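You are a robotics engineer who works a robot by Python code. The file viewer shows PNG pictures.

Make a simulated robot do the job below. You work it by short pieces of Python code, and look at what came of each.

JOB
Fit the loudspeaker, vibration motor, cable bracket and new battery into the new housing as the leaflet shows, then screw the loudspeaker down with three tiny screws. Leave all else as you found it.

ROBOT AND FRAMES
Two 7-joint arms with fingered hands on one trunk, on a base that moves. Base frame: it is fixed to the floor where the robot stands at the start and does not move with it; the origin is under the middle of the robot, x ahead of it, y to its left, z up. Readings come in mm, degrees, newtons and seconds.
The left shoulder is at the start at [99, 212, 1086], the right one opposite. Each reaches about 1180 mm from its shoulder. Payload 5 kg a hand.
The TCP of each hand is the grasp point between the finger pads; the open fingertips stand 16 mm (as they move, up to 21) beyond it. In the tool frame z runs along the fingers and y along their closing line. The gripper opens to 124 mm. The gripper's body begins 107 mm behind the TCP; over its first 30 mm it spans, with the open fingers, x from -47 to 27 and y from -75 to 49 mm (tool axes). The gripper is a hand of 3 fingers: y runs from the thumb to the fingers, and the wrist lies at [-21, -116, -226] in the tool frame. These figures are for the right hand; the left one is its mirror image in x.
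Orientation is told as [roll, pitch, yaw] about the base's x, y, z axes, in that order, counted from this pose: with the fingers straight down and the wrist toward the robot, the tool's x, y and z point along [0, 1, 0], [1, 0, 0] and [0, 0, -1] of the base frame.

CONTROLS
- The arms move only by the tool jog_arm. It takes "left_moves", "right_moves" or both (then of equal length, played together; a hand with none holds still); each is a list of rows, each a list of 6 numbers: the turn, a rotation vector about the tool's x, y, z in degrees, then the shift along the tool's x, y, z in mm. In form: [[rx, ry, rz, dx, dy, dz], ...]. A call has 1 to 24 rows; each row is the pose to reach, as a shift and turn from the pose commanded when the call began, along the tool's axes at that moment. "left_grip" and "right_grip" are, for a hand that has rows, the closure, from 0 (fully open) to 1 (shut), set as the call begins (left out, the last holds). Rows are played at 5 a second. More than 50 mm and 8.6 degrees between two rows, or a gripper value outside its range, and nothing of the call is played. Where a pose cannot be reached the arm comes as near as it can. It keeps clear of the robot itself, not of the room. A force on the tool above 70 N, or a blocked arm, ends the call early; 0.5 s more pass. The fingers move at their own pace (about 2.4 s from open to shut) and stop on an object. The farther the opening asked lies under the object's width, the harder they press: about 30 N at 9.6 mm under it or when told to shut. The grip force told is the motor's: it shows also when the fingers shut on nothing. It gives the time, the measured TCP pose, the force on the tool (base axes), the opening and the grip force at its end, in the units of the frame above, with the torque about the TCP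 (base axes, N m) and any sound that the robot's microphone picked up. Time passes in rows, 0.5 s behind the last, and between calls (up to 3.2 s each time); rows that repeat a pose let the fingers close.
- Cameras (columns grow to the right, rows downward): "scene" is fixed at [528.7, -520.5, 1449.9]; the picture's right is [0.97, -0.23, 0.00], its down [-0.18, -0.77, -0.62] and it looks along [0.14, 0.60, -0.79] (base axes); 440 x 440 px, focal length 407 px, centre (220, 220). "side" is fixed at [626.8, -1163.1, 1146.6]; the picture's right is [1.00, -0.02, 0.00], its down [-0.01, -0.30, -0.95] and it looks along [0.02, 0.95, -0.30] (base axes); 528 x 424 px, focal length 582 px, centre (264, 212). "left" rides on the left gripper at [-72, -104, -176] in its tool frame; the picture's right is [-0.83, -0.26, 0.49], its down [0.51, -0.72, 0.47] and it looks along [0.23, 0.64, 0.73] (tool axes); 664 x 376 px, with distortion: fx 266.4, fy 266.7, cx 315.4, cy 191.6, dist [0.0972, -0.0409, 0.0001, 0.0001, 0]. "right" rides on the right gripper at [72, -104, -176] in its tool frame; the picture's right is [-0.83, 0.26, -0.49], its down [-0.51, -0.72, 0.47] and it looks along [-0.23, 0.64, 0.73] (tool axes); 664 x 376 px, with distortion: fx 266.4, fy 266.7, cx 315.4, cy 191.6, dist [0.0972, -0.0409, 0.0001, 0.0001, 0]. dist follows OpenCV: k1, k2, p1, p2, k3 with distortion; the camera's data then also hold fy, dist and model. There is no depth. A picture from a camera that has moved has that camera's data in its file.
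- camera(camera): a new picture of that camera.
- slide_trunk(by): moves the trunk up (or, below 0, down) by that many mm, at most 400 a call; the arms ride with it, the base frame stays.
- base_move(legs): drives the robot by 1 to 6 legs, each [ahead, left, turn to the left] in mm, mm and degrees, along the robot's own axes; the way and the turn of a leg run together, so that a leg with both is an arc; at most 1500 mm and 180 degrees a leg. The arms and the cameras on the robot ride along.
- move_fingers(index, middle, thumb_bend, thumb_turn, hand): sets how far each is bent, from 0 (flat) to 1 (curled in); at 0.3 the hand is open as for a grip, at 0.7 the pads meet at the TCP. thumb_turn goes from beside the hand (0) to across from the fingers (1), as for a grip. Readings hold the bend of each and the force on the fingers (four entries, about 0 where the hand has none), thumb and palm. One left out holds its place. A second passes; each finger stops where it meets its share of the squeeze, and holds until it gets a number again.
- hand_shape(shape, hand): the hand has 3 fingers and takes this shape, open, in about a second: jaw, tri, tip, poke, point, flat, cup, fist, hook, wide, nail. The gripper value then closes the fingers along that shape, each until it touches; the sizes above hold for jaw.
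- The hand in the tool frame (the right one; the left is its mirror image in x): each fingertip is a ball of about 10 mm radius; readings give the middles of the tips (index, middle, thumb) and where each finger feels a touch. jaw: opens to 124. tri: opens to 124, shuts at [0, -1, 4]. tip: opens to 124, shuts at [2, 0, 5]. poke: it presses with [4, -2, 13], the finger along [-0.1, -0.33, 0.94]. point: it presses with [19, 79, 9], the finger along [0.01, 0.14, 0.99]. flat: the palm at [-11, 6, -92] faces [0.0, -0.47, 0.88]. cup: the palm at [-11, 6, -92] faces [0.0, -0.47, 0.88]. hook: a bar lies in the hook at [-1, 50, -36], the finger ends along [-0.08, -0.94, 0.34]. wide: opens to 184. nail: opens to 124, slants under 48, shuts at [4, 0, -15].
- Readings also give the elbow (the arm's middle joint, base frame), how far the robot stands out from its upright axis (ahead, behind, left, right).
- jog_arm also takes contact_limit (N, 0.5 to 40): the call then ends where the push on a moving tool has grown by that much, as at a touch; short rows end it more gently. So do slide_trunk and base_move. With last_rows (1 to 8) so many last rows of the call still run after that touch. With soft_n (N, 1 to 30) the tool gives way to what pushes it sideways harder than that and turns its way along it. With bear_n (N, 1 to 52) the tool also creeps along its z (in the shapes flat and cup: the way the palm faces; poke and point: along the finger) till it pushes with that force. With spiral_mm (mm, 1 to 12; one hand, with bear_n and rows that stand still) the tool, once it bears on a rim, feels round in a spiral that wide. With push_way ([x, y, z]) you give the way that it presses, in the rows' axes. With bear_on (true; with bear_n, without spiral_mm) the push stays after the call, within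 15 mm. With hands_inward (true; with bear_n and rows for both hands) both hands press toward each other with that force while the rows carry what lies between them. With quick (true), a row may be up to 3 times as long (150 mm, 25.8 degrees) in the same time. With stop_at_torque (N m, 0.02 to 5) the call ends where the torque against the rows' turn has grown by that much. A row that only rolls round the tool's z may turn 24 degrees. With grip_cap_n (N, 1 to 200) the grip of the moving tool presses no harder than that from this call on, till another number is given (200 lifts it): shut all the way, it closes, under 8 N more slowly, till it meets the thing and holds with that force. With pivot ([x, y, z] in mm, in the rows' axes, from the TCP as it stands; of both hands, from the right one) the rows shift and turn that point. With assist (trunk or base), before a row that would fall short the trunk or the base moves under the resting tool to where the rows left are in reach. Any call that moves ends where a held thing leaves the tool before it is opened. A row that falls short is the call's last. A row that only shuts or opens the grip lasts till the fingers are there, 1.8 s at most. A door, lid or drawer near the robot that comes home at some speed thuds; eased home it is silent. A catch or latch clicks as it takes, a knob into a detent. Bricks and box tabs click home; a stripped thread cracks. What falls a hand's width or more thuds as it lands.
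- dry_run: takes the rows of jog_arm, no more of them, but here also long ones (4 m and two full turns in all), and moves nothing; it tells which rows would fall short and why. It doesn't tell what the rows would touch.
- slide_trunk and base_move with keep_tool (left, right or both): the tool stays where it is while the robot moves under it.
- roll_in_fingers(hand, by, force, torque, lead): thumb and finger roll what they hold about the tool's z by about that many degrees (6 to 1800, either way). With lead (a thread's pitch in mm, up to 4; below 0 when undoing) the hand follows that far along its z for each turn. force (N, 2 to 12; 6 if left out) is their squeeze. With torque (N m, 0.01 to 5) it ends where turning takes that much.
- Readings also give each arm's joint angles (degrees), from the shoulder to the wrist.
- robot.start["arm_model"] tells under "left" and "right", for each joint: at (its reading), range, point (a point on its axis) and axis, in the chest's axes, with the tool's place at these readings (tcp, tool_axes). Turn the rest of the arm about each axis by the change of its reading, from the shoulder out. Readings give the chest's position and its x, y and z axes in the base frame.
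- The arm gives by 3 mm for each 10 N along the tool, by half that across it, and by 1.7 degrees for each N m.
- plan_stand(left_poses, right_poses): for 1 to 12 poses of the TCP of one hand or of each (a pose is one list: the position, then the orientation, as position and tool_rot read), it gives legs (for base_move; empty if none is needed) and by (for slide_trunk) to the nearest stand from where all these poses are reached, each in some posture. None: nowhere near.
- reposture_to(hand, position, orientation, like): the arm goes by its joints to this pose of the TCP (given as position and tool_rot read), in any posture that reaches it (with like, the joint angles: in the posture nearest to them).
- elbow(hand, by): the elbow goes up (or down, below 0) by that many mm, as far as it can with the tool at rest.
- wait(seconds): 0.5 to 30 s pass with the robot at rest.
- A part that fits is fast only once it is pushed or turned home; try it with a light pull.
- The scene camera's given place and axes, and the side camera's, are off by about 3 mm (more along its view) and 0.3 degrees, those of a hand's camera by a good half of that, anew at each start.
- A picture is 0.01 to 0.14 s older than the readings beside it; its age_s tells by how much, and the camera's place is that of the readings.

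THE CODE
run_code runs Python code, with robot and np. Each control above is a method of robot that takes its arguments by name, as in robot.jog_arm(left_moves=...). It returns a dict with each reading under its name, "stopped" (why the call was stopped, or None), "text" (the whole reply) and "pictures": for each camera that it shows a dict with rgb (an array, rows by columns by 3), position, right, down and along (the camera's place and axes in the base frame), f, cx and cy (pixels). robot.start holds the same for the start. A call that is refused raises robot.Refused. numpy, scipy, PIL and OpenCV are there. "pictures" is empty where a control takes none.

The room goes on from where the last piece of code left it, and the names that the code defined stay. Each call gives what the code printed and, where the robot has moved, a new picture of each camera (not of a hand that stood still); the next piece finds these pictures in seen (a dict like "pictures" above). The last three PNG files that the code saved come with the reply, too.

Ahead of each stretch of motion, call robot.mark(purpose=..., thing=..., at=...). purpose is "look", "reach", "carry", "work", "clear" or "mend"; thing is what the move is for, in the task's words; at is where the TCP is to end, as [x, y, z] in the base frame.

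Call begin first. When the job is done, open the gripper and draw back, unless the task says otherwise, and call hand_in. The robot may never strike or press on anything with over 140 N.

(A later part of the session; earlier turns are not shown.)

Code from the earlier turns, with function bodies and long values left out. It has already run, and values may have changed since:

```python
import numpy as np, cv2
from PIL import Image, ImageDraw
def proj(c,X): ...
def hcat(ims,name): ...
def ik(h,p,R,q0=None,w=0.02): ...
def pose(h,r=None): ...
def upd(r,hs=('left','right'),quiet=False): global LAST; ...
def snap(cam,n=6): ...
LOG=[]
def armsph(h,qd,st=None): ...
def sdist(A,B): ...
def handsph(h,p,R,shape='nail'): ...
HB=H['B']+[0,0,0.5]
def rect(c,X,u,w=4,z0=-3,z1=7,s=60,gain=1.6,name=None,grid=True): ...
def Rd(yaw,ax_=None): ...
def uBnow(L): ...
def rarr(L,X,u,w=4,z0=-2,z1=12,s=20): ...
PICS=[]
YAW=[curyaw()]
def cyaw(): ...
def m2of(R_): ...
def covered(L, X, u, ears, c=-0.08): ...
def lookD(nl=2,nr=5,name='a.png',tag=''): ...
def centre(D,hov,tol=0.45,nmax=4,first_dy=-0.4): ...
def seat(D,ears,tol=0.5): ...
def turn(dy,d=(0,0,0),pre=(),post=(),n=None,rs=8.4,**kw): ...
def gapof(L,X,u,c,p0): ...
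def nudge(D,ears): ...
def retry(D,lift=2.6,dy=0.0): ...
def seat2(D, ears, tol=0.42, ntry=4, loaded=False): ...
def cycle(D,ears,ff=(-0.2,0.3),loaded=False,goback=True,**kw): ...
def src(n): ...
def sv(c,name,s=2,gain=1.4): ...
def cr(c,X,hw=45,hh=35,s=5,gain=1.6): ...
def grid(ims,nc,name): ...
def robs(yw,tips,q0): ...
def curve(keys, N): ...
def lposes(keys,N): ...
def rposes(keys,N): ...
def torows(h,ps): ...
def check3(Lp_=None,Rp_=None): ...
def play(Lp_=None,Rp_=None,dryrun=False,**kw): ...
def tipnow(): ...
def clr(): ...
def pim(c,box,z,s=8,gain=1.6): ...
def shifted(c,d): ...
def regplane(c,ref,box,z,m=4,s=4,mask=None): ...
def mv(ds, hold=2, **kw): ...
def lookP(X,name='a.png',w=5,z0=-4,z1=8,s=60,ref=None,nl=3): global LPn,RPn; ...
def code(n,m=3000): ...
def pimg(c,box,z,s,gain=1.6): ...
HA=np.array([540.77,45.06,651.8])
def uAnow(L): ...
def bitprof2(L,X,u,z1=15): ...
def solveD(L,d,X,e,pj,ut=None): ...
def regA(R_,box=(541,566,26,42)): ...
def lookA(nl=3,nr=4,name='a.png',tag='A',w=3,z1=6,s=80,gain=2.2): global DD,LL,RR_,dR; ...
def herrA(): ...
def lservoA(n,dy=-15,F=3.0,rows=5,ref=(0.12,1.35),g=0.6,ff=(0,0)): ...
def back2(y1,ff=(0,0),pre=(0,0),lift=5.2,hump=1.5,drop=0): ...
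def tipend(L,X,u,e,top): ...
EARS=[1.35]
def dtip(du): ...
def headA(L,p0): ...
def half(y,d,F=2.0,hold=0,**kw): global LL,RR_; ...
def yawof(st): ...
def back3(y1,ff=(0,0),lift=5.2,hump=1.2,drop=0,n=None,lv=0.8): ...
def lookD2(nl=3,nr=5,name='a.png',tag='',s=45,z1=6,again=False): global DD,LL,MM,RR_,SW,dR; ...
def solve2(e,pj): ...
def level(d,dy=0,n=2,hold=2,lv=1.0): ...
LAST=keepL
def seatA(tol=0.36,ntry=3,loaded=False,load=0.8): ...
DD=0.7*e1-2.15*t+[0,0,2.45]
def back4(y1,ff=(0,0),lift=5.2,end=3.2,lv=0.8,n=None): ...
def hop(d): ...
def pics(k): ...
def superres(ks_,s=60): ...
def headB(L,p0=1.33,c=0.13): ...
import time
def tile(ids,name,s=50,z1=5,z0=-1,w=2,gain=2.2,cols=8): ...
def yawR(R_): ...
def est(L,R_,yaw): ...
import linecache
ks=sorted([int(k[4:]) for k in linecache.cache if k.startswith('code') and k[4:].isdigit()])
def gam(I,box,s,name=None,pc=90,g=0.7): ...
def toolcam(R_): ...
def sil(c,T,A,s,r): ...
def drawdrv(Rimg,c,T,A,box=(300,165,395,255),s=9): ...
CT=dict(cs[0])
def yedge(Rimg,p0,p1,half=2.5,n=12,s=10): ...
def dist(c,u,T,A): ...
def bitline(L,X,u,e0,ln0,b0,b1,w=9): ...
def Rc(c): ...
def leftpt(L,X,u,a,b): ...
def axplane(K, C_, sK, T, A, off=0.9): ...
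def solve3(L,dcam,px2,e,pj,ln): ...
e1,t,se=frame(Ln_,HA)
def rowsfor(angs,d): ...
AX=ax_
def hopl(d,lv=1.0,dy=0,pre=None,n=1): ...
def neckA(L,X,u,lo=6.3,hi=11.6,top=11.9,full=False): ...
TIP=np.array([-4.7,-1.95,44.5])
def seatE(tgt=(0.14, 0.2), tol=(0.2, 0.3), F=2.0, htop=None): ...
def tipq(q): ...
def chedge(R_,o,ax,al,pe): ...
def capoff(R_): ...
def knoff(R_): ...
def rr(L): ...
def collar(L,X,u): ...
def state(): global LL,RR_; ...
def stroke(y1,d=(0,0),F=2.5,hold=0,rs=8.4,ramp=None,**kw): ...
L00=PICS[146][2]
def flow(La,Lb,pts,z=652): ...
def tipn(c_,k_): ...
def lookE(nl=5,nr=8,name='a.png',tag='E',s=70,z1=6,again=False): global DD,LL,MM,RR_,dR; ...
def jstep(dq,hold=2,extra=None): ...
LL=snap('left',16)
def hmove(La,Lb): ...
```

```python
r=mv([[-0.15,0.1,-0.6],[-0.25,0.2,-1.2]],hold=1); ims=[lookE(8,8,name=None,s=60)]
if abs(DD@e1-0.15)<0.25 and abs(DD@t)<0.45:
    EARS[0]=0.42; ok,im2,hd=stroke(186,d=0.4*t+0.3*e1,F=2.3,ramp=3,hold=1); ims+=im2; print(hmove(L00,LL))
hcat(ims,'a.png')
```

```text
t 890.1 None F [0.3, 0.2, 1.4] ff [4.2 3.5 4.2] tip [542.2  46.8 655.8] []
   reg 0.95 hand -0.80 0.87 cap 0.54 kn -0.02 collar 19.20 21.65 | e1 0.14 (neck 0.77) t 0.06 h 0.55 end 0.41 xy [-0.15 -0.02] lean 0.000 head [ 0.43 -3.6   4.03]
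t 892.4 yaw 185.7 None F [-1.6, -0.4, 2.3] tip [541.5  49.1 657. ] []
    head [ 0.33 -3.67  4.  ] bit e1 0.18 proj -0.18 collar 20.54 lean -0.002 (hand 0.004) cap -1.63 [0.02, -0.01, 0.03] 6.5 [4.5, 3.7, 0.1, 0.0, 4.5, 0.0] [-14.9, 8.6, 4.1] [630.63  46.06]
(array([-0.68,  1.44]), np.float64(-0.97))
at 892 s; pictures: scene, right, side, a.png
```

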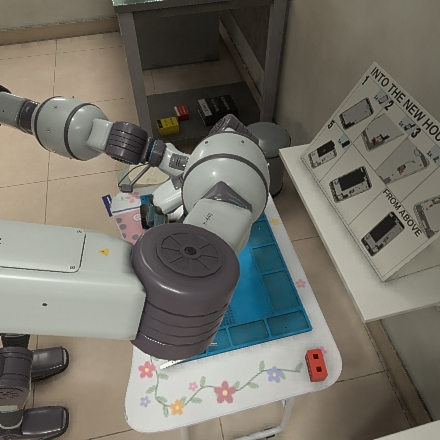

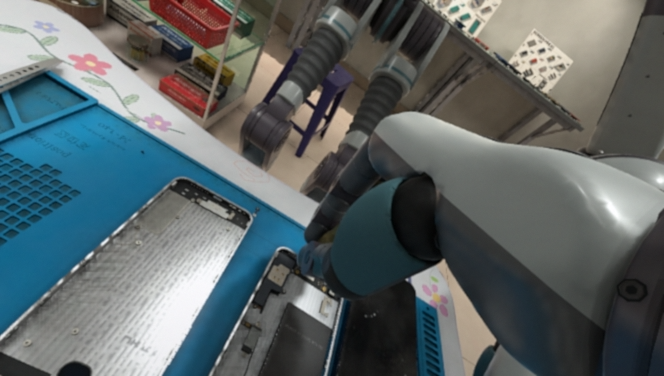

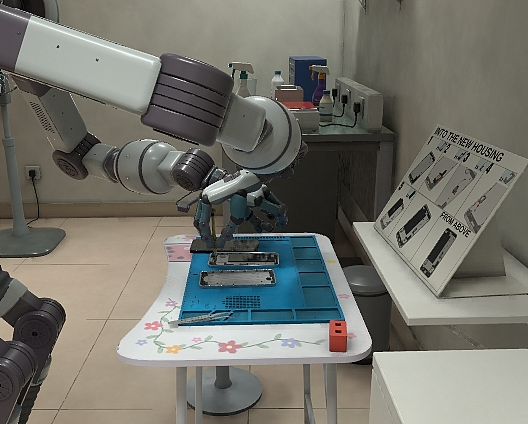

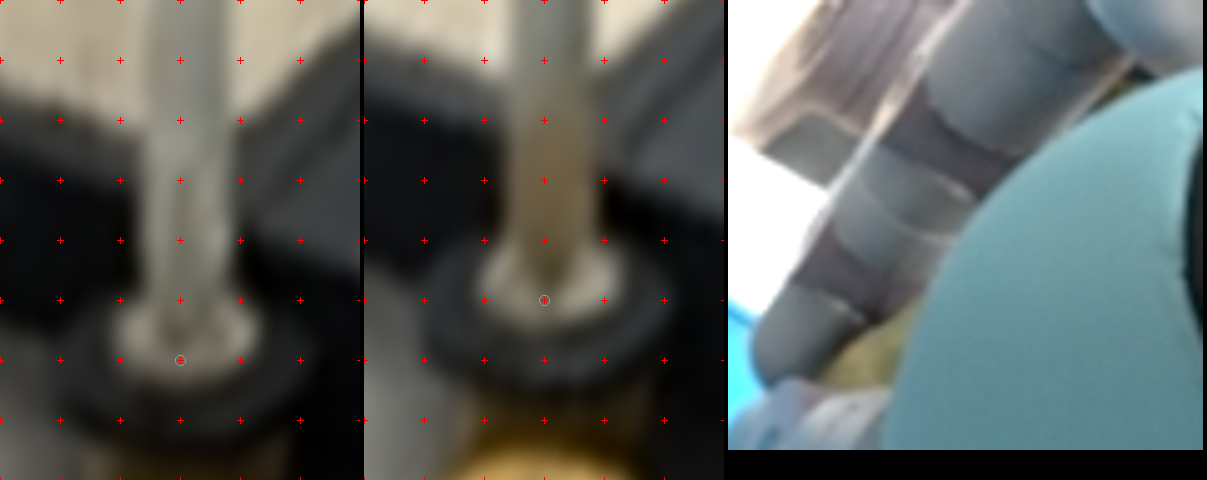

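```python
EARS[0]=0.35; ims=[]
def flute(L):
    I,a,b=rarr(L,HA,uAnow(L),w=1.5,z0=0.5,z1=4.5,s=80); I=I.mean(2); return Image.fromarray((255*np.clip((I-30)/80,0,1)).astype(np.uint8)).convert('RGB')
ok,im2,hd=stroke(156,d=-0.7*t,F=2.3,ramp=3,hold=1); ims+=im2+[flute(LL)]; print(hmove(L00,LL))
ims+=[flute(pics(793.3)[2])]; hcat(ims,'a.png')
```

```text
t 893.9 yaw 156.0 None F [0.0, 0.3, 3.1] tip [540.3  48.4 655.4] []
    head [ 0.39 -3.63  4.02] bit e1 0.03 proj -0.03 collar 20.74 lean 0.008 (hand 0.006) cap 0.16 [0.0, -0.01, -0.02] 6.5 [4.8, 3.8, 0.0, 0.1, 4.8, 0.0] [-14.9, 8.6, 4.1] [630.35  46.65]
(array([-0.58,  1.66]), np.float64(-0.96))
at 894 s; pictures: scene, right, side, a.png
```

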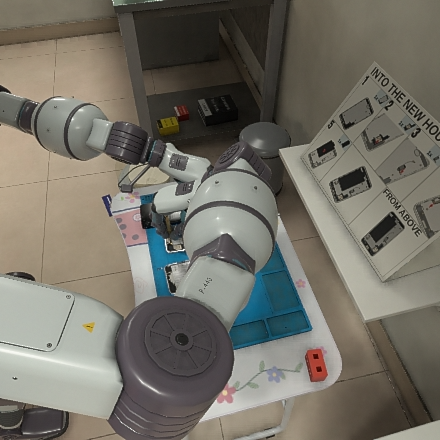

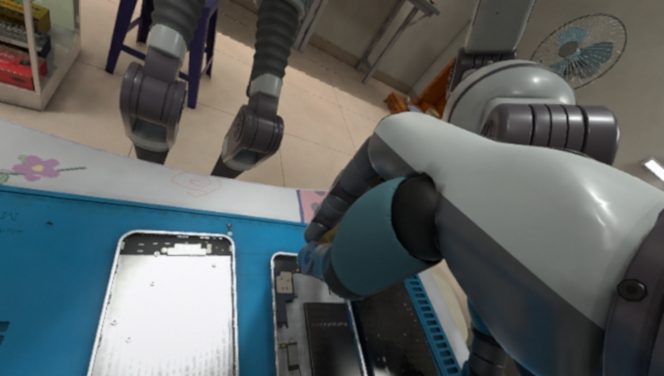

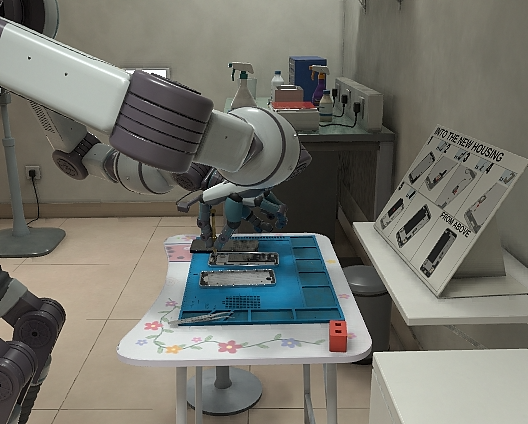

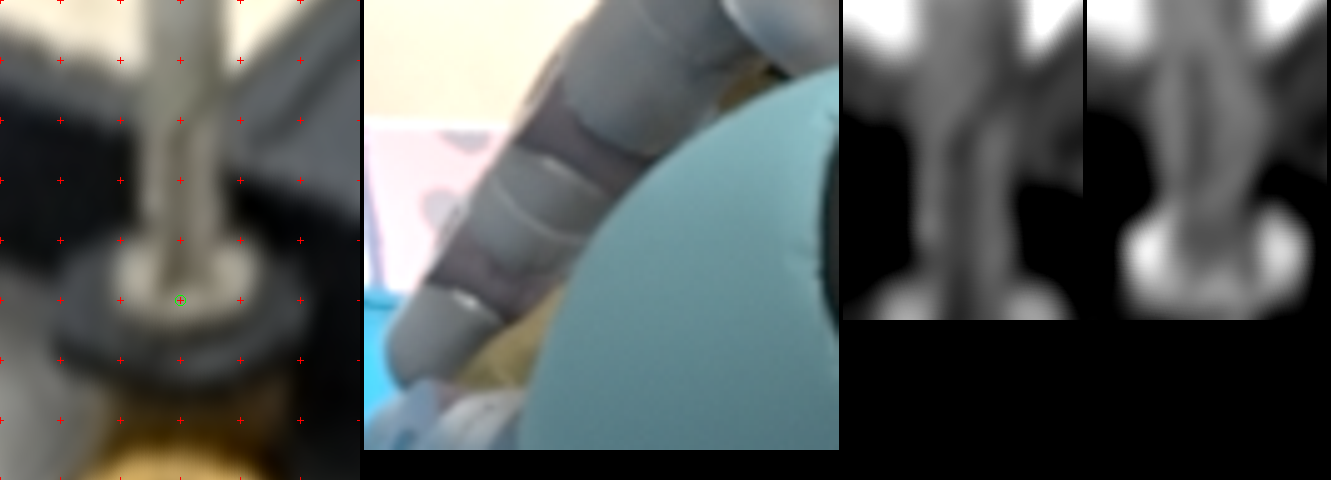

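```python
ok,im2,hd=stroke(111,d=-0.2*t,F=2.3,ramp=3,hold=1); hcat(im2+[flute(LL)],'a.png'); print(hmove(L00,LL))
```

```text
t 895.7 yaw 111.1 None F [0.2, 0.4, 2.7] tip [540.2  48.9 656.7] []
    head [ 0.34 -3.68  4.03] bit e1 0.13 proj -0.13 collar 20.58 lean -0.055 (hand 0.002) cap -1.13 [0.02, 0.0, 0.02] 6.5 [4.7, 4.0, 0.1, 0.0, 4.8, 0.0] [-14.9, 8.6, 4.1] [630.37  46.71]
(array([-0.64,  1.7 ]), np.float64(-0.94))
at 896 s; pictures: scene, right, side, a.png
```

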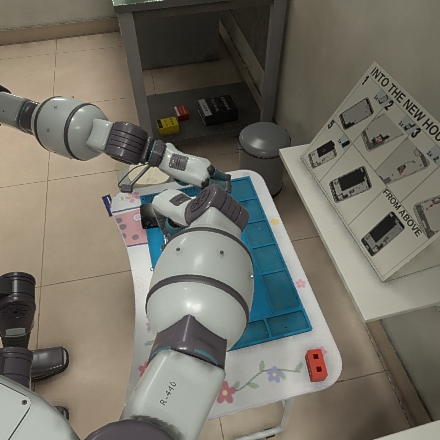

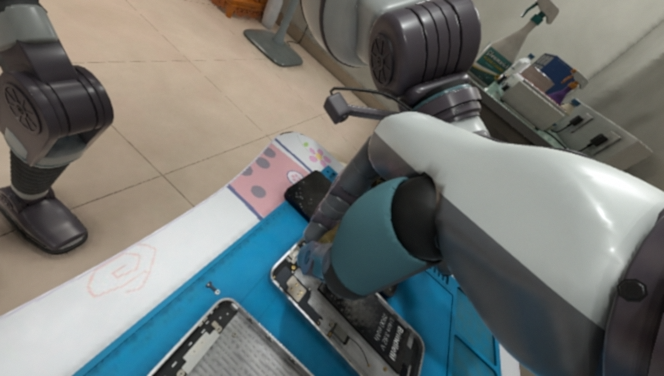

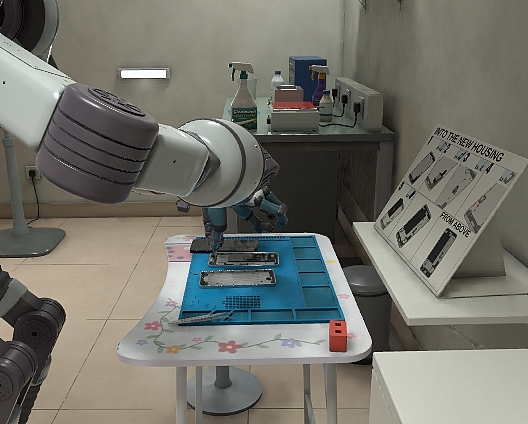

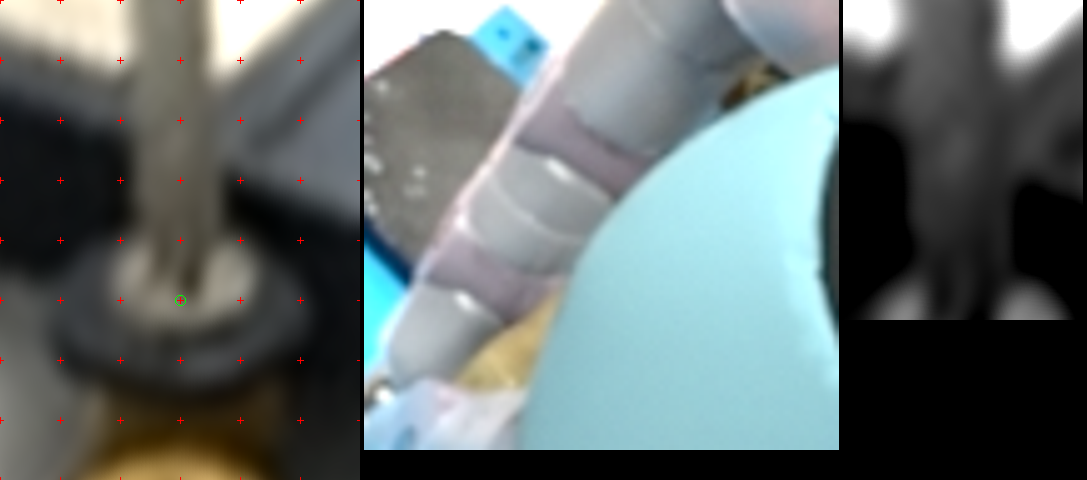

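```python
ok,im2,hd=stroke(66,d=0.6*e1,F=2.3,ramp=3,hold=1); hcat(im2+[flute(LL),flute(pics(878.1)[2])],'a.png'); print(hmove(L00,LL))
```

```text
t 897.6 yaw 66.1 None F [0.1, -0.4, 2.4] tip [541.6  47.3 657.2] []
    head [ 0.32 -3.65  3.97] bit e1 0.07 proj 0.07 collar 20.97 lean -0.010 (hand -0.001) cap 0.39 [0.04, 0.03, 0.03] 6.6 [4.9, 4.1, 0.0, 0.1, 4.7, 0.1] [-14.9, 8.6, 4.1] [630.76  46.62]
(array([-0.69,  1.7 ]), np.float64(-0.99))
at 898 s; pictures: scene, right, side, a.png
```

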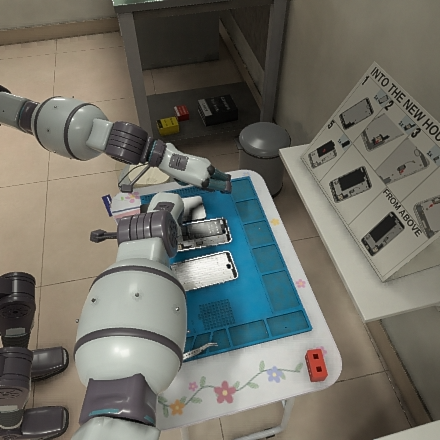

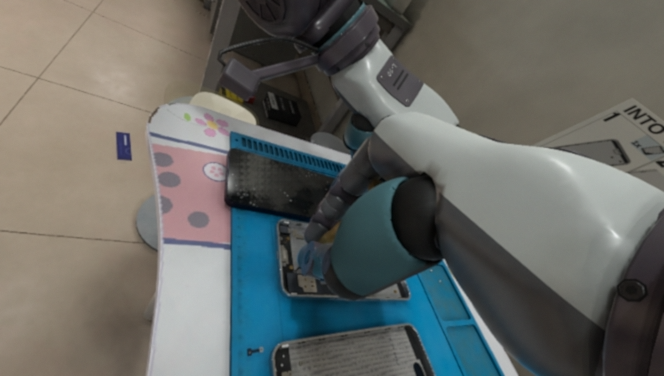

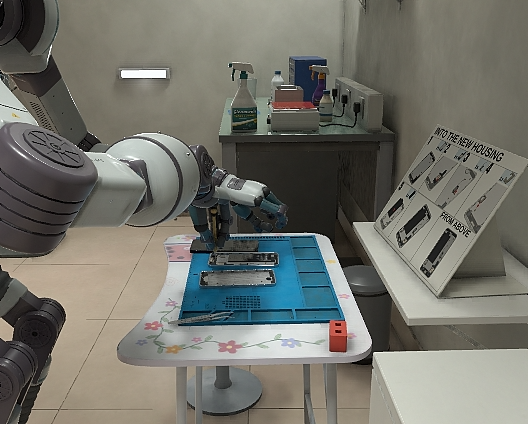

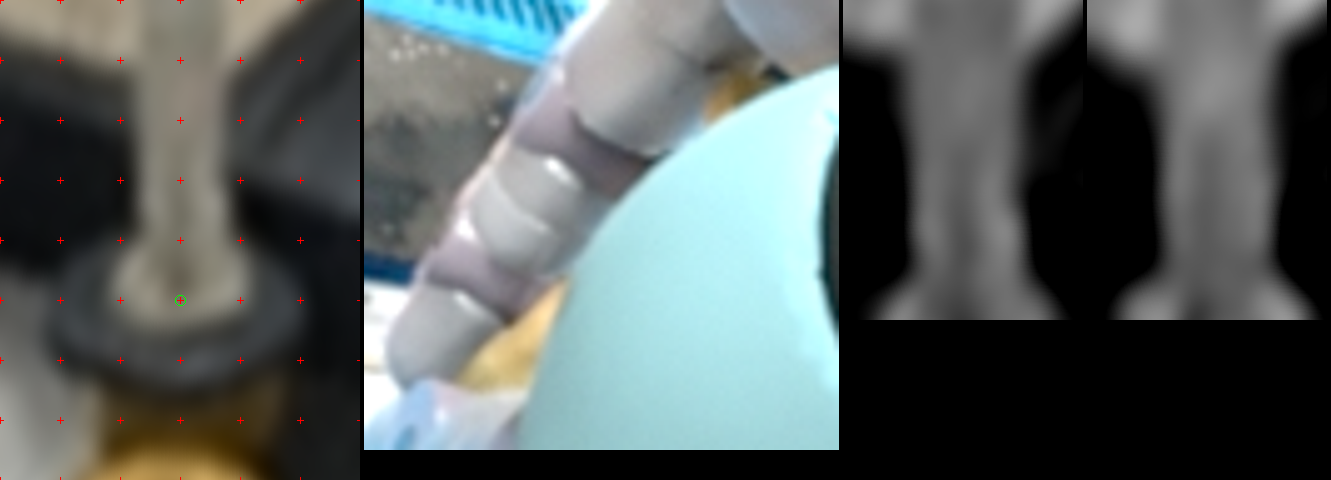

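```python
ok,im2,hd=stroke(21,F=2.3,hold=1); hcat(im2+[flute(LL)],'a.png'); print(hmove(L00,LL))
```

```text
t 899.7 yaw 21.2 None F [-0.5, 0.5, 1.9] tip [541.3  47.1 655.8] []
    head [ 0.36 -3.65  4.01] bit e1 0.23 proj 0.12 collar 21.31 lean -0.013 (hand -0.002) cap 0.14 [-0.02, 0.02, 0.0] 6.6 [4.9, 4.1, 0.0, 0.0, 4.7, 0.1] [-14.9, 8.6, 4.1] [630.86  46.32]
(array([-0.71,  1.52]), np.float64(-0.98))
at 900 s; pictures: scene, right, side, a.png
```

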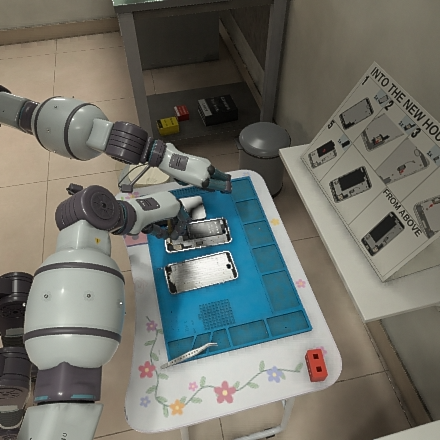

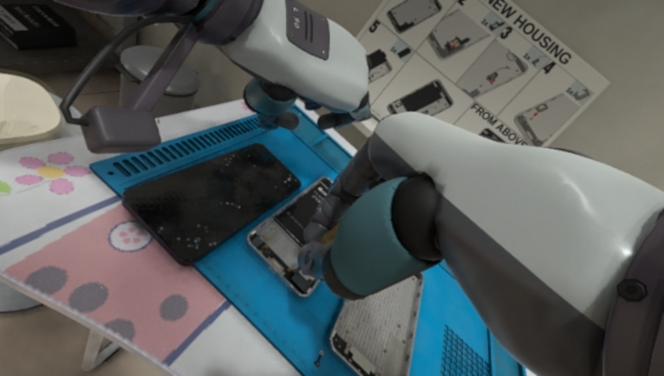

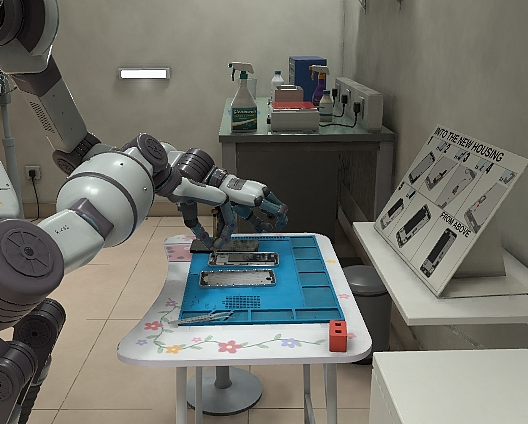

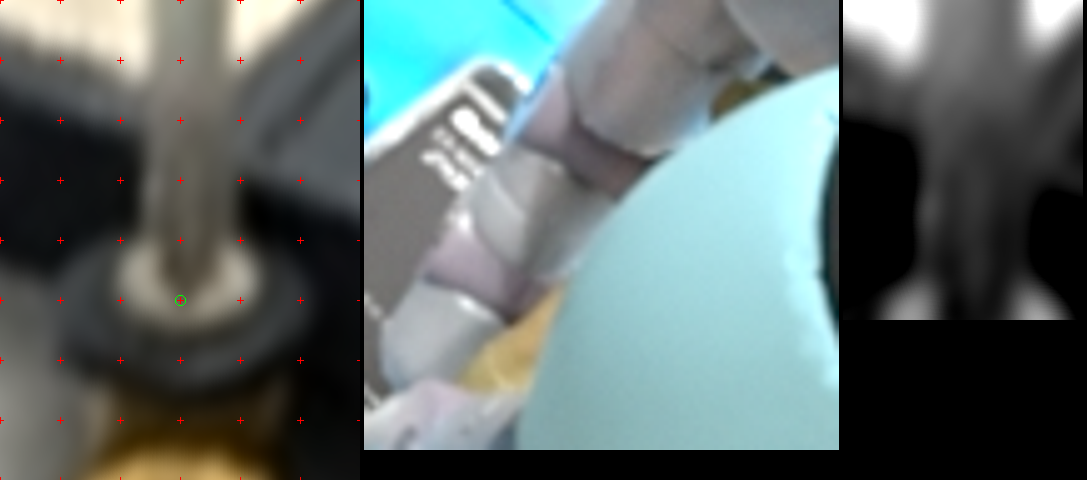

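```python
ok,im2,hd=stroke(-24,F=2.3,hold=1); LL=snap('left',24); print(headB(LL,0.35),hmove(L00,LL))
hcat(im2+[flute(LL),flute(pics(880.7)[2])],'a.png')
hcat([rect(L,HA,uAnow(L),w=3,z0=-5,z1=3,s=60,gain=2.3) for L in (pics(835.8)[2],pics(858.4)[2],pics(880.7)[2],LL)],'b.png')
```

```text
t 901.7 yaw -24.2 None F [-0.2, -0.7, 1.7] tip [541.9  46.6 656.1] []
    head [ 0.36 -3.66  4.02] bit e1 -0.41 proj -0.48 collar 21.86 lean -0.111 (hand 0.000) cap 0.58 [-0.02, -0.04, 0.01] 6.5 [5.0, 4.1, 0.0, 0.1, 4.6, 0.0] [-14.9, 8.6, 4.1] [630.71  47.25]
[ 0.36 -3.66  4.02] (array([-0.6 ,  2.06]), np.float64(-1.11))
at 902 s; pictures: scene, right, side, a.png, b.png
```

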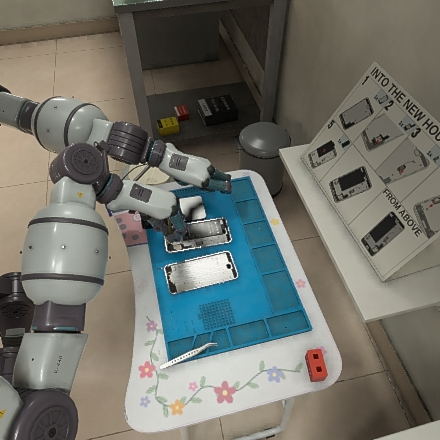

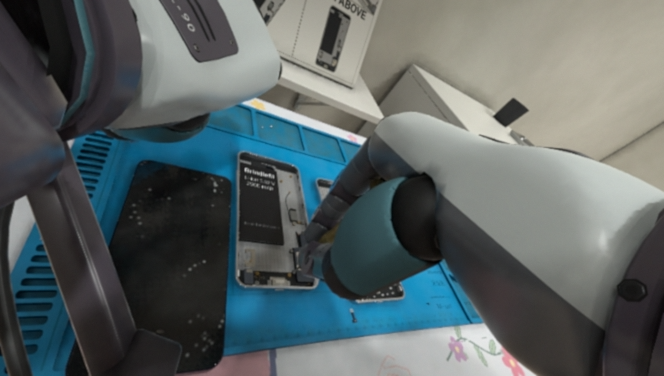

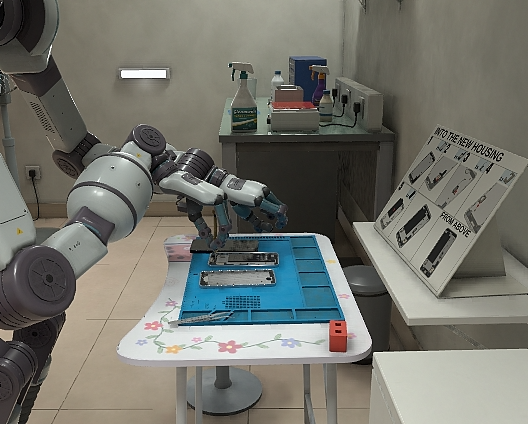

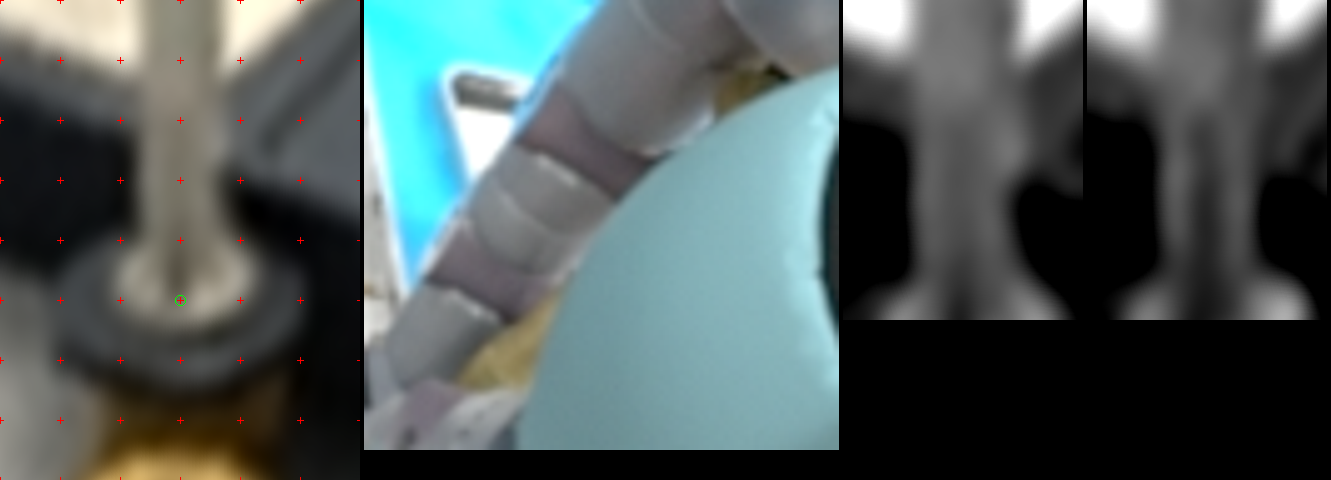

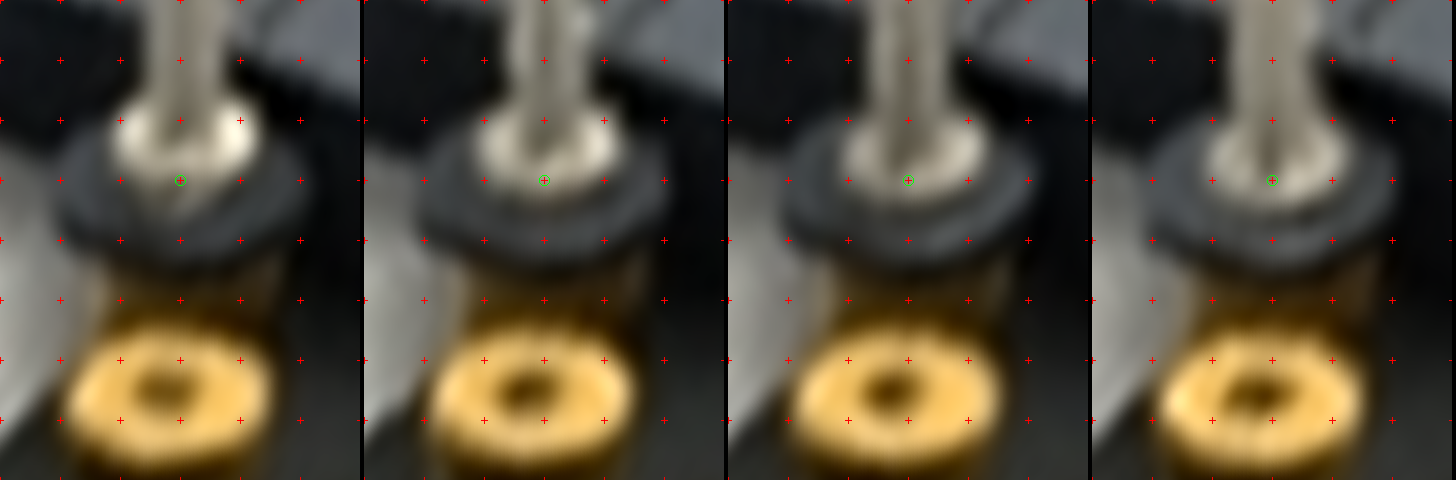

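```python
import collections
keys=collections.Counter()
for r in LOG:
    for l in r.get('text','').split('\n'):
        keys[l.split(':')[0][:50]]+=1
print([(k,v) for k,v in keys.items() if v<150])
for r in LOG:
    for l in r.get('text','').split('\n'):
        if any(w in l.lower() for w in ('sound','hear','crack','click','thud','micro')): print(r['t'],l)
def sink(La,Lb):
    out=[]
    A,a,b=rarr(La,HA,uAnow(La),w=3,z0=-6,z1=3,s=40); B,_,_=rarr(Lb,HA,uAnow(Lb),w=3,z0=-6,z1=3,s=40); A=A.mean(2).astype(np.float32); B=B.mean(2).astype(np.float32)
    for (a0,a1,b0,b1) in ((-1.4,1.6,-0.65,0.6),(-2,2,-5.2,-2.2),(-2.3,2.3,-1.9,-0.8)):
        i0,i1=np.argmin(abs(b-b1)),np.argmin(abs(b-b0)); j0,j1=np.argmin(abs(a-a0)),np.argmin(abs(a-a1)); m=14
        M=cv2.matchTemplate(B[i0-m:i1+m,j0-m:j1+m],A[i0:i1,j0:j1],cv2.TM_CCOEFF_NORMED); i,j=np.unravel_index(M.argmax(),M.shape); out.append((-(i-m)/40,(j-m)/40))
    return np.round(out,3).tolist()
for ka,kb in ((858.4,880.7),(880.7,901.7),(855.5,878.1),(878.1,897.6),(895.7,899.7),(892.4,895.7),(893.9,897.6),(897.6,901.7),(874.7,892.4)): print(ka,kb,sink(pics(ka)[2],pics(kb)[2]))
```

```text
[("left joints allow a turn about the tool's z of", 43), ('stopped in row 6 (right hand)', 4), ('stopped in row 3 (right hand)', 1), ('stopped in row 1 (right hand)', 1), ('stopped in row 8 (right hand)', 3), ('stopped in row 5 (right hand)', 3), ('left_touch', 53), ('stopped in row 9 (left hand)', 1), ('stopped in row 10 (right hand)', 1), ('stopped in row 4 (right hand)', 2), ('stopped in row 5 (left hand)', 1), ('stopped in row 2 (right hand)', 1), ('stopped in row 6 (left hand)', 1)]
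858.4 880.7 [[-0.125, 0.0], [-0.025, 0.025], [-0.025, 0.025]]
880.7 901.7 [[-0.1, -0.025], [-0.05, 0.0], [-0.075, -0.075]]
855.5 878.1 [[-0.175, 0.075], [-0.025, 0.025], [-0.025, -0.025]]
878.1 897.6 [[-0.1, -0.1], [0.0, -0.025], [-0.075, -0.025]]
895.7 899.7 [[0.025, 0.075], [0.025, 0.05], [0.05, 0.1]]
892.4 895.7 [[-0.025, -0.025], [-0.025, -0.025], [-0.05, -0.1]]
893.9 897.6 [[-0.1, -0.025], [-0.025, -0.075], [-0.025, -0.125]]
897.6 901.7 [[0.025, 0.025], [0.0, 0.05], [-0.025, 0.05]]
874.7 892.4 [[-0.2, 0.025], [0.0, 0.0], [-0.05, 0.025]]
at 902 s; pictures: none, as the robot has not moved
```

```python
for r in LOG:
    if 600<r['t']<658 and 'right_position' in r:
        print(r['t'],round(yawof(r)%360),r['right_position'],r['right_wrist_force'],np.array(r['right_finger forces'])[[0,1,4]],r['right_width'],r['right_ft_torque'][2],r['right_fingertips'])
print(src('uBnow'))
ims=[]
for i in (43,44,50,51,61,62,66,67,68):
    L=PICS[i][2]; im=rect(L,HB,uBnow(L),w=3,z0=-4,z1=5,s=55,gain=2.2); ImageDraw.Draw(im).text((3,3),str(PICS[i][0]),fill='blue'); ims.append(im)
grid(ims,5,'a.png')
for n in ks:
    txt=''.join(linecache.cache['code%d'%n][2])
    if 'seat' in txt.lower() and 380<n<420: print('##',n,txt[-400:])
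```

```text
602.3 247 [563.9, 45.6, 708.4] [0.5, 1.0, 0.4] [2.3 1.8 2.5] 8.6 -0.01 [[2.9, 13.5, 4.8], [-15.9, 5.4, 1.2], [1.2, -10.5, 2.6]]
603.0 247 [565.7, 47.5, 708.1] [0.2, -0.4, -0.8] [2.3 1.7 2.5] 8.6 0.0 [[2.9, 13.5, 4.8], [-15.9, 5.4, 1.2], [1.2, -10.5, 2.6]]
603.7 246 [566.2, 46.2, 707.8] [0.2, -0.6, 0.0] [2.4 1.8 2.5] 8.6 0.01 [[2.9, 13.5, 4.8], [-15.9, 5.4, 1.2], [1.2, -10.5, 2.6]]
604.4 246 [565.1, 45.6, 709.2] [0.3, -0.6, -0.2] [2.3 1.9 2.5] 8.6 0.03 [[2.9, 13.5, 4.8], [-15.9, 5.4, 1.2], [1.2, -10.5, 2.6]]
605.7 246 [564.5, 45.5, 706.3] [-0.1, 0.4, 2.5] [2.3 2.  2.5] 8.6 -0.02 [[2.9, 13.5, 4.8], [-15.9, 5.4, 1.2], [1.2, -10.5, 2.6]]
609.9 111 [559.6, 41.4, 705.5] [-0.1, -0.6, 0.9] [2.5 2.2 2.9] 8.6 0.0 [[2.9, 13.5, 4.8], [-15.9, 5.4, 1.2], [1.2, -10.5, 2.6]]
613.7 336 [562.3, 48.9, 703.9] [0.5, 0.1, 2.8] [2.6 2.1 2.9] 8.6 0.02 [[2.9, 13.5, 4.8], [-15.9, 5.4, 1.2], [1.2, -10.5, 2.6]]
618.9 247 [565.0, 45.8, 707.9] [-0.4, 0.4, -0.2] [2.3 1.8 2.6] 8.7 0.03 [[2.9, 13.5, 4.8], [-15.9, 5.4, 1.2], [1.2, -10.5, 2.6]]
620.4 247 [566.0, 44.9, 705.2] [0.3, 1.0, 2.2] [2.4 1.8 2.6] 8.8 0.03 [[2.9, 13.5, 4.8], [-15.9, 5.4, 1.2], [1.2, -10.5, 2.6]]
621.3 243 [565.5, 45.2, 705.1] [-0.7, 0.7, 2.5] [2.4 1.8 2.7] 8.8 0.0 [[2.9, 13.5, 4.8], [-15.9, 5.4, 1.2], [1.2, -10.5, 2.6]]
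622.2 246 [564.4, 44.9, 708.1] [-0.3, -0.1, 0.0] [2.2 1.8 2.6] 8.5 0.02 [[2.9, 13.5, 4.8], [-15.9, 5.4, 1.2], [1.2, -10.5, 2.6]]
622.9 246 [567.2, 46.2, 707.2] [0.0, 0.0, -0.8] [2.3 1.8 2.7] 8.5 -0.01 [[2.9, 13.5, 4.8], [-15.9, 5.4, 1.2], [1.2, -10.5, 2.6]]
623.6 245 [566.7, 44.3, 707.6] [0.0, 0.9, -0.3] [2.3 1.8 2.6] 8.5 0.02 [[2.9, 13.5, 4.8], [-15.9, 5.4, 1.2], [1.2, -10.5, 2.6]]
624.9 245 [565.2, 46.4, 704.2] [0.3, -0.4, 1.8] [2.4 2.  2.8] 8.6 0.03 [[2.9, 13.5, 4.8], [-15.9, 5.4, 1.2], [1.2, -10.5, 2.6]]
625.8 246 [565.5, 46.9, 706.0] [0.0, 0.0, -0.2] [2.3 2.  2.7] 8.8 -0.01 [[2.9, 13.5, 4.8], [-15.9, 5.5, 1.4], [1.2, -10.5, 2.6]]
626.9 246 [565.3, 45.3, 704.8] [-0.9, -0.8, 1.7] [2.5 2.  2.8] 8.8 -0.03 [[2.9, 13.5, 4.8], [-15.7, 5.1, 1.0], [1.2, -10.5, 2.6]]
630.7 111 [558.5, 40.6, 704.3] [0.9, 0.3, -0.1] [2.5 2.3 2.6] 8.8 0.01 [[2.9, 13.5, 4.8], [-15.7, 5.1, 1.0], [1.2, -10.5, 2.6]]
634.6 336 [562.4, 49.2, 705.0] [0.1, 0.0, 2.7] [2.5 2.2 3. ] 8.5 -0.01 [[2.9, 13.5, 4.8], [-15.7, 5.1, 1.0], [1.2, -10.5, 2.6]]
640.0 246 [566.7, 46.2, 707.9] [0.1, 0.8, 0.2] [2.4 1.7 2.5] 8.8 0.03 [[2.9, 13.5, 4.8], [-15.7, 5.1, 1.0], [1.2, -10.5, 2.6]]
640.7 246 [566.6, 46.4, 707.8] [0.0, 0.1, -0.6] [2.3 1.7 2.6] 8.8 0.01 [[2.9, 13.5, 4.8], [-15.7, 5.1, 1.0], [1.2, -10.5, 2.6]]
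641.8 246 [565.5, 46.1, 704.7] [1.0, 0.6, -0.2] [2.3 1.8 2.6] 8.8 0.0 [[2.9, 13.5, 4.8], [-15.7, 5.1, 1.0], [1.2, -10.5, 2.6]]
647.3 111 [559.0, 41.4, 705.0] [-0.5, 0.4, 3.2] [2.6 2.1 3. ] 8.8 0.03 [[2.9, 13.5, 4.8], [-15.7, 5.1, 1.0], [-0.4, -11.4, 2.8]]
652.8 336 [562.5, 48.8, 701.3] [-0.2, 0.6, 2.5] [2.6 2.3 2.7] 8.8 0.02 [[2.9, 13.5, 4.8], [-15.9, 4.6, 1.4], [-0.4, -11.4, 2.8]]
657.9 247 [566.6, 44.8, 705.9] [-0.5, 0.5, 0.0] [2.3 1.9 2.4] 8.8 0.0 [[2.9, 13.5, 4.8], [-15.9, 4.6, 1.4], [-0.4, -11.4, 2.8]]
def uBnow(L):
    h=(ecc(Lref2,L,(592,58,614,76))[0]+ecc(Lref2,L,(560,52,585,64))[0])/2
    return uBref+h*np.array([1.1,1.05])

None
at 902 s; pictures: a.png
```

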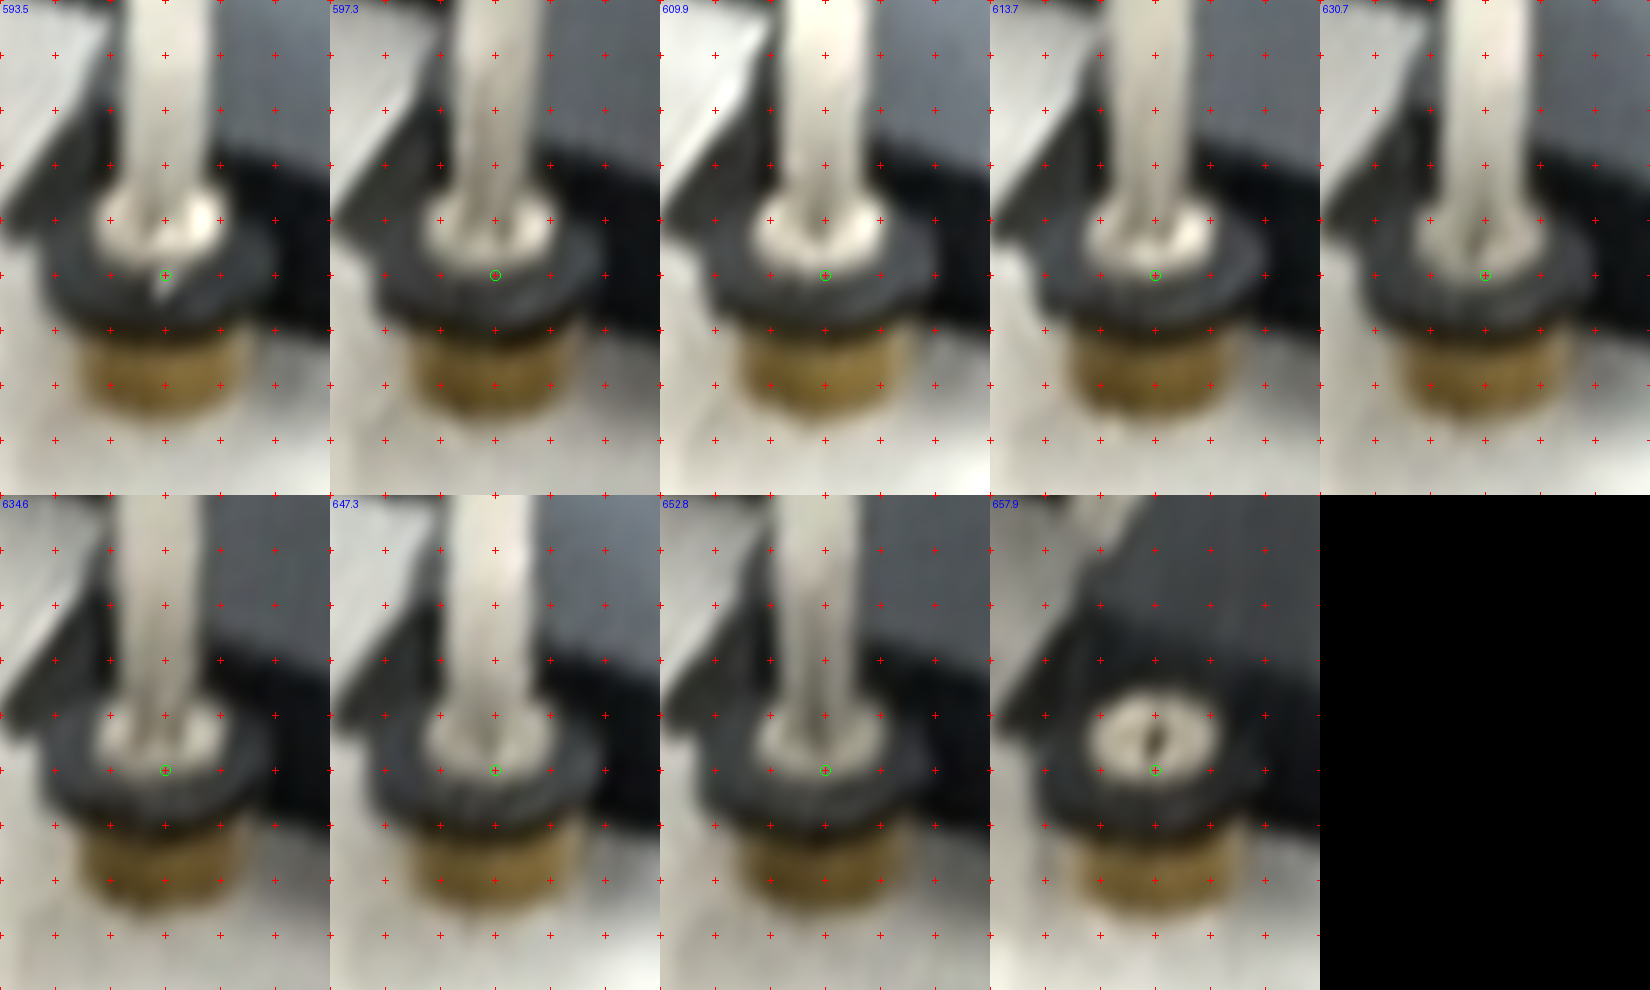

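```python
t0=time.time(); o=[]
for k in range(12):
    r=robot.camera(camera='side'); o.append((r.get('t'),r.get('right_wrist_force'),r.get('right_ft_torque')))
print(time.time()-t0); print(o); print(r['text'][:600]); print(list(r.keys()))
```

```text
5.777374744415283
[(None, None, None), (None, None, None), (None, None, None), (None, None, None), (None, None, None), (None, None, None), (None, None, None), (None, None, None), (None, None, None), (None, None, None), (None, None, None), (None, None, None)]
taken
['stopped', 'text', 'taken', 'pictures']
at 902 s; pictures: none, as the robot has not moved
```

```python
o=[]
for k in range(3):
    r=robot.wait(seconds=1.0); upd(r,('right',),quiet=True); print(r['t'],r['right_wrist_force'],r.get('right_mean force'),r['right_ft_torque'],r['right_finger forces'],r['right_touch'])
print([k for k in r if 'torq' in k or 'mean' in k])
```

```text
902.7 [0.6, -0.1, 1.7] [-0.13, 0.23, 2.66] [-0.03, 0.0, 0.0] [5.0, 4.0, 0.0, 0.1, 4.8, 0.0] [[-1.3, 9.4, 4.8], [-7.6, 7.3, 4.3], [-1.7, 0.9, 4.3]]
903.7 [-0.1, -0.5, 3.0] [-0.21, -0.09, 2.56] [-0.01, 0.02, 0.01] [5.1, 4.0, 0.0, 0.1, 4.7, 0.1] [[-1.0, 8.8, 3.7], [-8.3, 7.1, 4.1], [-1.2, 0.9, 3.7]]
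904.7 [-0.3, -0.2, 2.6] [-0.05, -0.05, 2.74] [0.0, 0.0, -0.04] [5.0, 4.0, 0.0, 0.0, 4.8, 0.1] [[-1.0, 8.8, 3.9], [-8.1, 6.4, 3.5], [-0.1, 1.6, 4.2]]
['left_mean force', 'left_ft_torque', 'right_mean force', 'right_ft_torque']
at 905 s; pictures: scene, side
```

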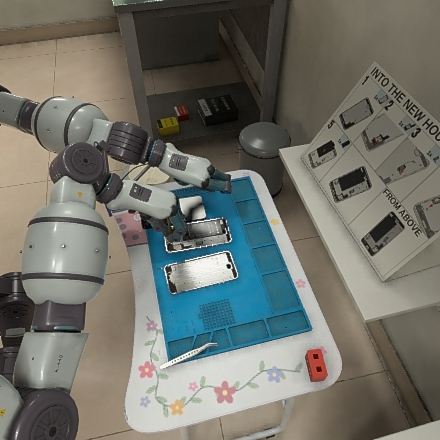

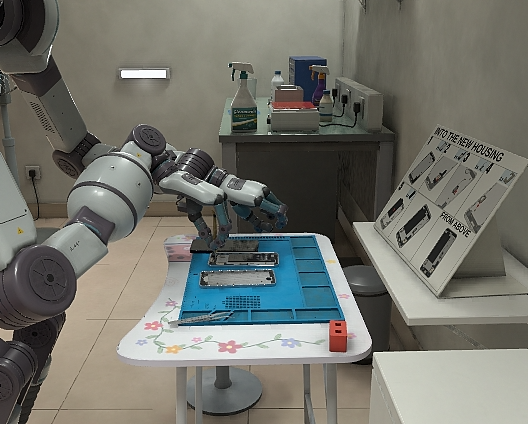

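```python
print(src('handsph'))
SL=armsph('left',np.array(LAST['left_joint angles']))+handsph('left',*pose('left')); na=len(armsph('left',np.array(LAST['left_joint angles'])))
p,R0_=pose('right'); q=np.array(LAST['right_joint angles'])
for y in (-24,-34,-44,-54,-69):
    R=Rd(y); pp=tipnow()-R@TIP; q,ee=ik('right',pp,R,q); SR=armsph('right',q)+handsph('right',pp,R); D=sdist(SL,SR); i,j=np.unravel_index(D.argmin(),D.shape)
    print(y,q.round(),round(D.min()),'L',i-na,np.round(SL[i][0]),SL[i][1],'R',j-na,np.round(SR[j][0]),SR[j][1],'cam',(pp+R@CT['position']).round())
print(LL['position'])
E=np.zeros(3); print(robot.dry_run(right_moves=rowsfor(list(np.arange(-8,-50,-8)),np.zeros(3)))['text'])
```

```text
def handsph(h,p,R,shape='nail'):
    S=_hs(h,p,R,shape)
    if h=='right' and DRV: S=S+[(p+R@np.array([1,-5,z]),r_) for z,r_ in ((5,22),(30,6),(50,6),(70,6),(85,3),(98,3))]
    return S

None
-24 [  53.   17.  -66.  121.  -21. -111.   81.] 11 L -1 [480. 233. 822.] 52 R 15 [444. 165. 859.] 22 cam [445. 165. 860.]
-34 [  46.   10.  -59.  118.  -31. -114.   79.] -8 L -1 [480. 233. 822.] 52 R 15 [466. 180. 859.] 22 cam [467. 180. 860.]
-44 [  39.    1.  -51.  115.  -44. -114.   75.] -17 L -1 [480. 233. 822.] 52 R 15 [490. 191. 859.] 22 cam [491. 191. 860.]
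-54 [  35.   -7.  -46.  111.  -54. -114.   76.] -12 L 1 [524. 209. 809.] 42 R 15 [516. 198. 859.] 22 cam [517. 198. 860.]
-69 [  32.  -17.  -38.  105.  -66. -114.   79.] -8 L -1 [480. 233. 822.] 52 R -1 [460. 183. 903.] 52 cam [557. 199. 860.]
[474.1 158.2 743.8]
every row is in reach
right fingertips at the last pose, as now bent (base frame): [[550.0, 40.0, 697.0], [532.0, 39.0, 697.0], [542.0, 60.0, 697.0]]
at 905 s; pictures: scene, side
```

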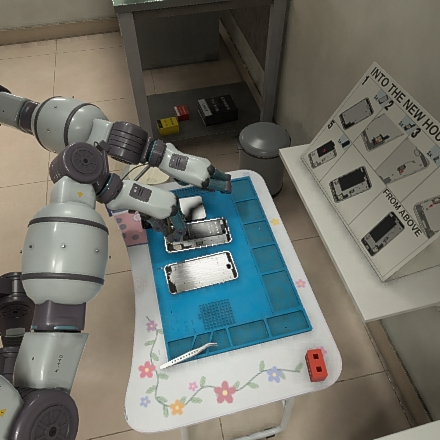

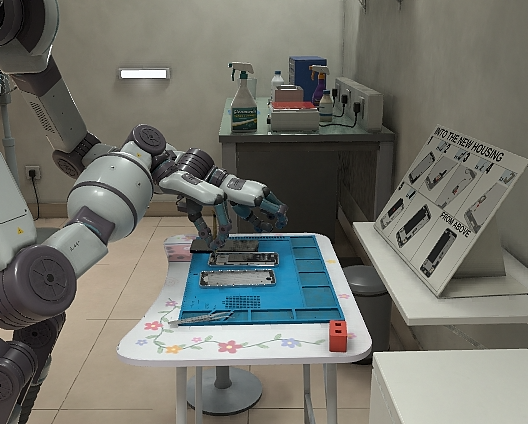

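```python
robot.mark(purpose='clear',thing='room for the last turn of the second screw',at=[690,192,695])
p,R=pose('left'); d=np.array([4,35,3.]); r=robot.jog_arm(left_moves=[[0,0,0]+[float(x) for x in R.T@d*f] for f in (0.4,0.8,1)]); upd(r,('left','right'),quiet=True); print(r['t'],r['left_position'],r['right_wrist_force'],r['right_position'])
L1=snap('left',10); print(proj(L1,HA+[-0.6,2,0]))
robot.mark(purpose='work',thing='second screw',at=[541,48,698])
p,R0_=pose('right'); dy=-42; n=6; rows=[[float(x) for x in np.r_[-AX*dy*k/n,R0_.T@np.array([0,-0.9,0])*k/n]] for k in list(range(1,n+1))+[n]]
r=robot.jog_arm(right_moves=rows,pivot=[float(x) for x in TIP],bear_n=2.8,push_way=[float(x) for x in AX]); upd(r,('right',),quiet=True); YAW[0]=-66
print(r['text'][:200]); print(r['t'],cyaw(),r['right_wrist_force'],r['right_ft_torque'],r['right_finger forces'],r['right_width'],r['right_fingertips'],tipnow())
L2=snap('left',10); R2=snap('right',6); u=proj(L2,HA+[-0.6,2,0])
hcat([rect(L,HA,u,w=5,z0=-5,z1=9,s=45,gain=2.0) for L in (L1,L2)]+[gam(R2['rgb'],(300,165,395,255),5,pc=92)],'a.png')
```

```text
905.7 [689.5, 193.2, 695.3] [-0.5, -0.6, 1.6] [537.9, 51.5, 700.3]
[656.87 -28.56]
t: 907.6
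left_position: [689.5, 192.7, 695.4]
left_tool_rot: [32.1, -26.3, -47.3]
left_wrist_force: [-0.6, 0.0, -0.6]
left_ft_torque: [0.02, 0.0, 0.04]
left_width: 20.5
left_grasp_force: 0.1
left_shap
907.6 -66.11093018844007 [0.1, -0.7, 3.2] [0.01, 0.03, 0.0] [5.0, 4.0, 0.0, 0.0, 4.8, 0.1] 6.5 [[2.8, 13.4, 4.3], [-14.9, 8.6, 4.1], [1.1, -6.6, 1.8]] [541.16  46.77 655.45]
at 908 s; pictures: scene, right, left, side, a.png
```

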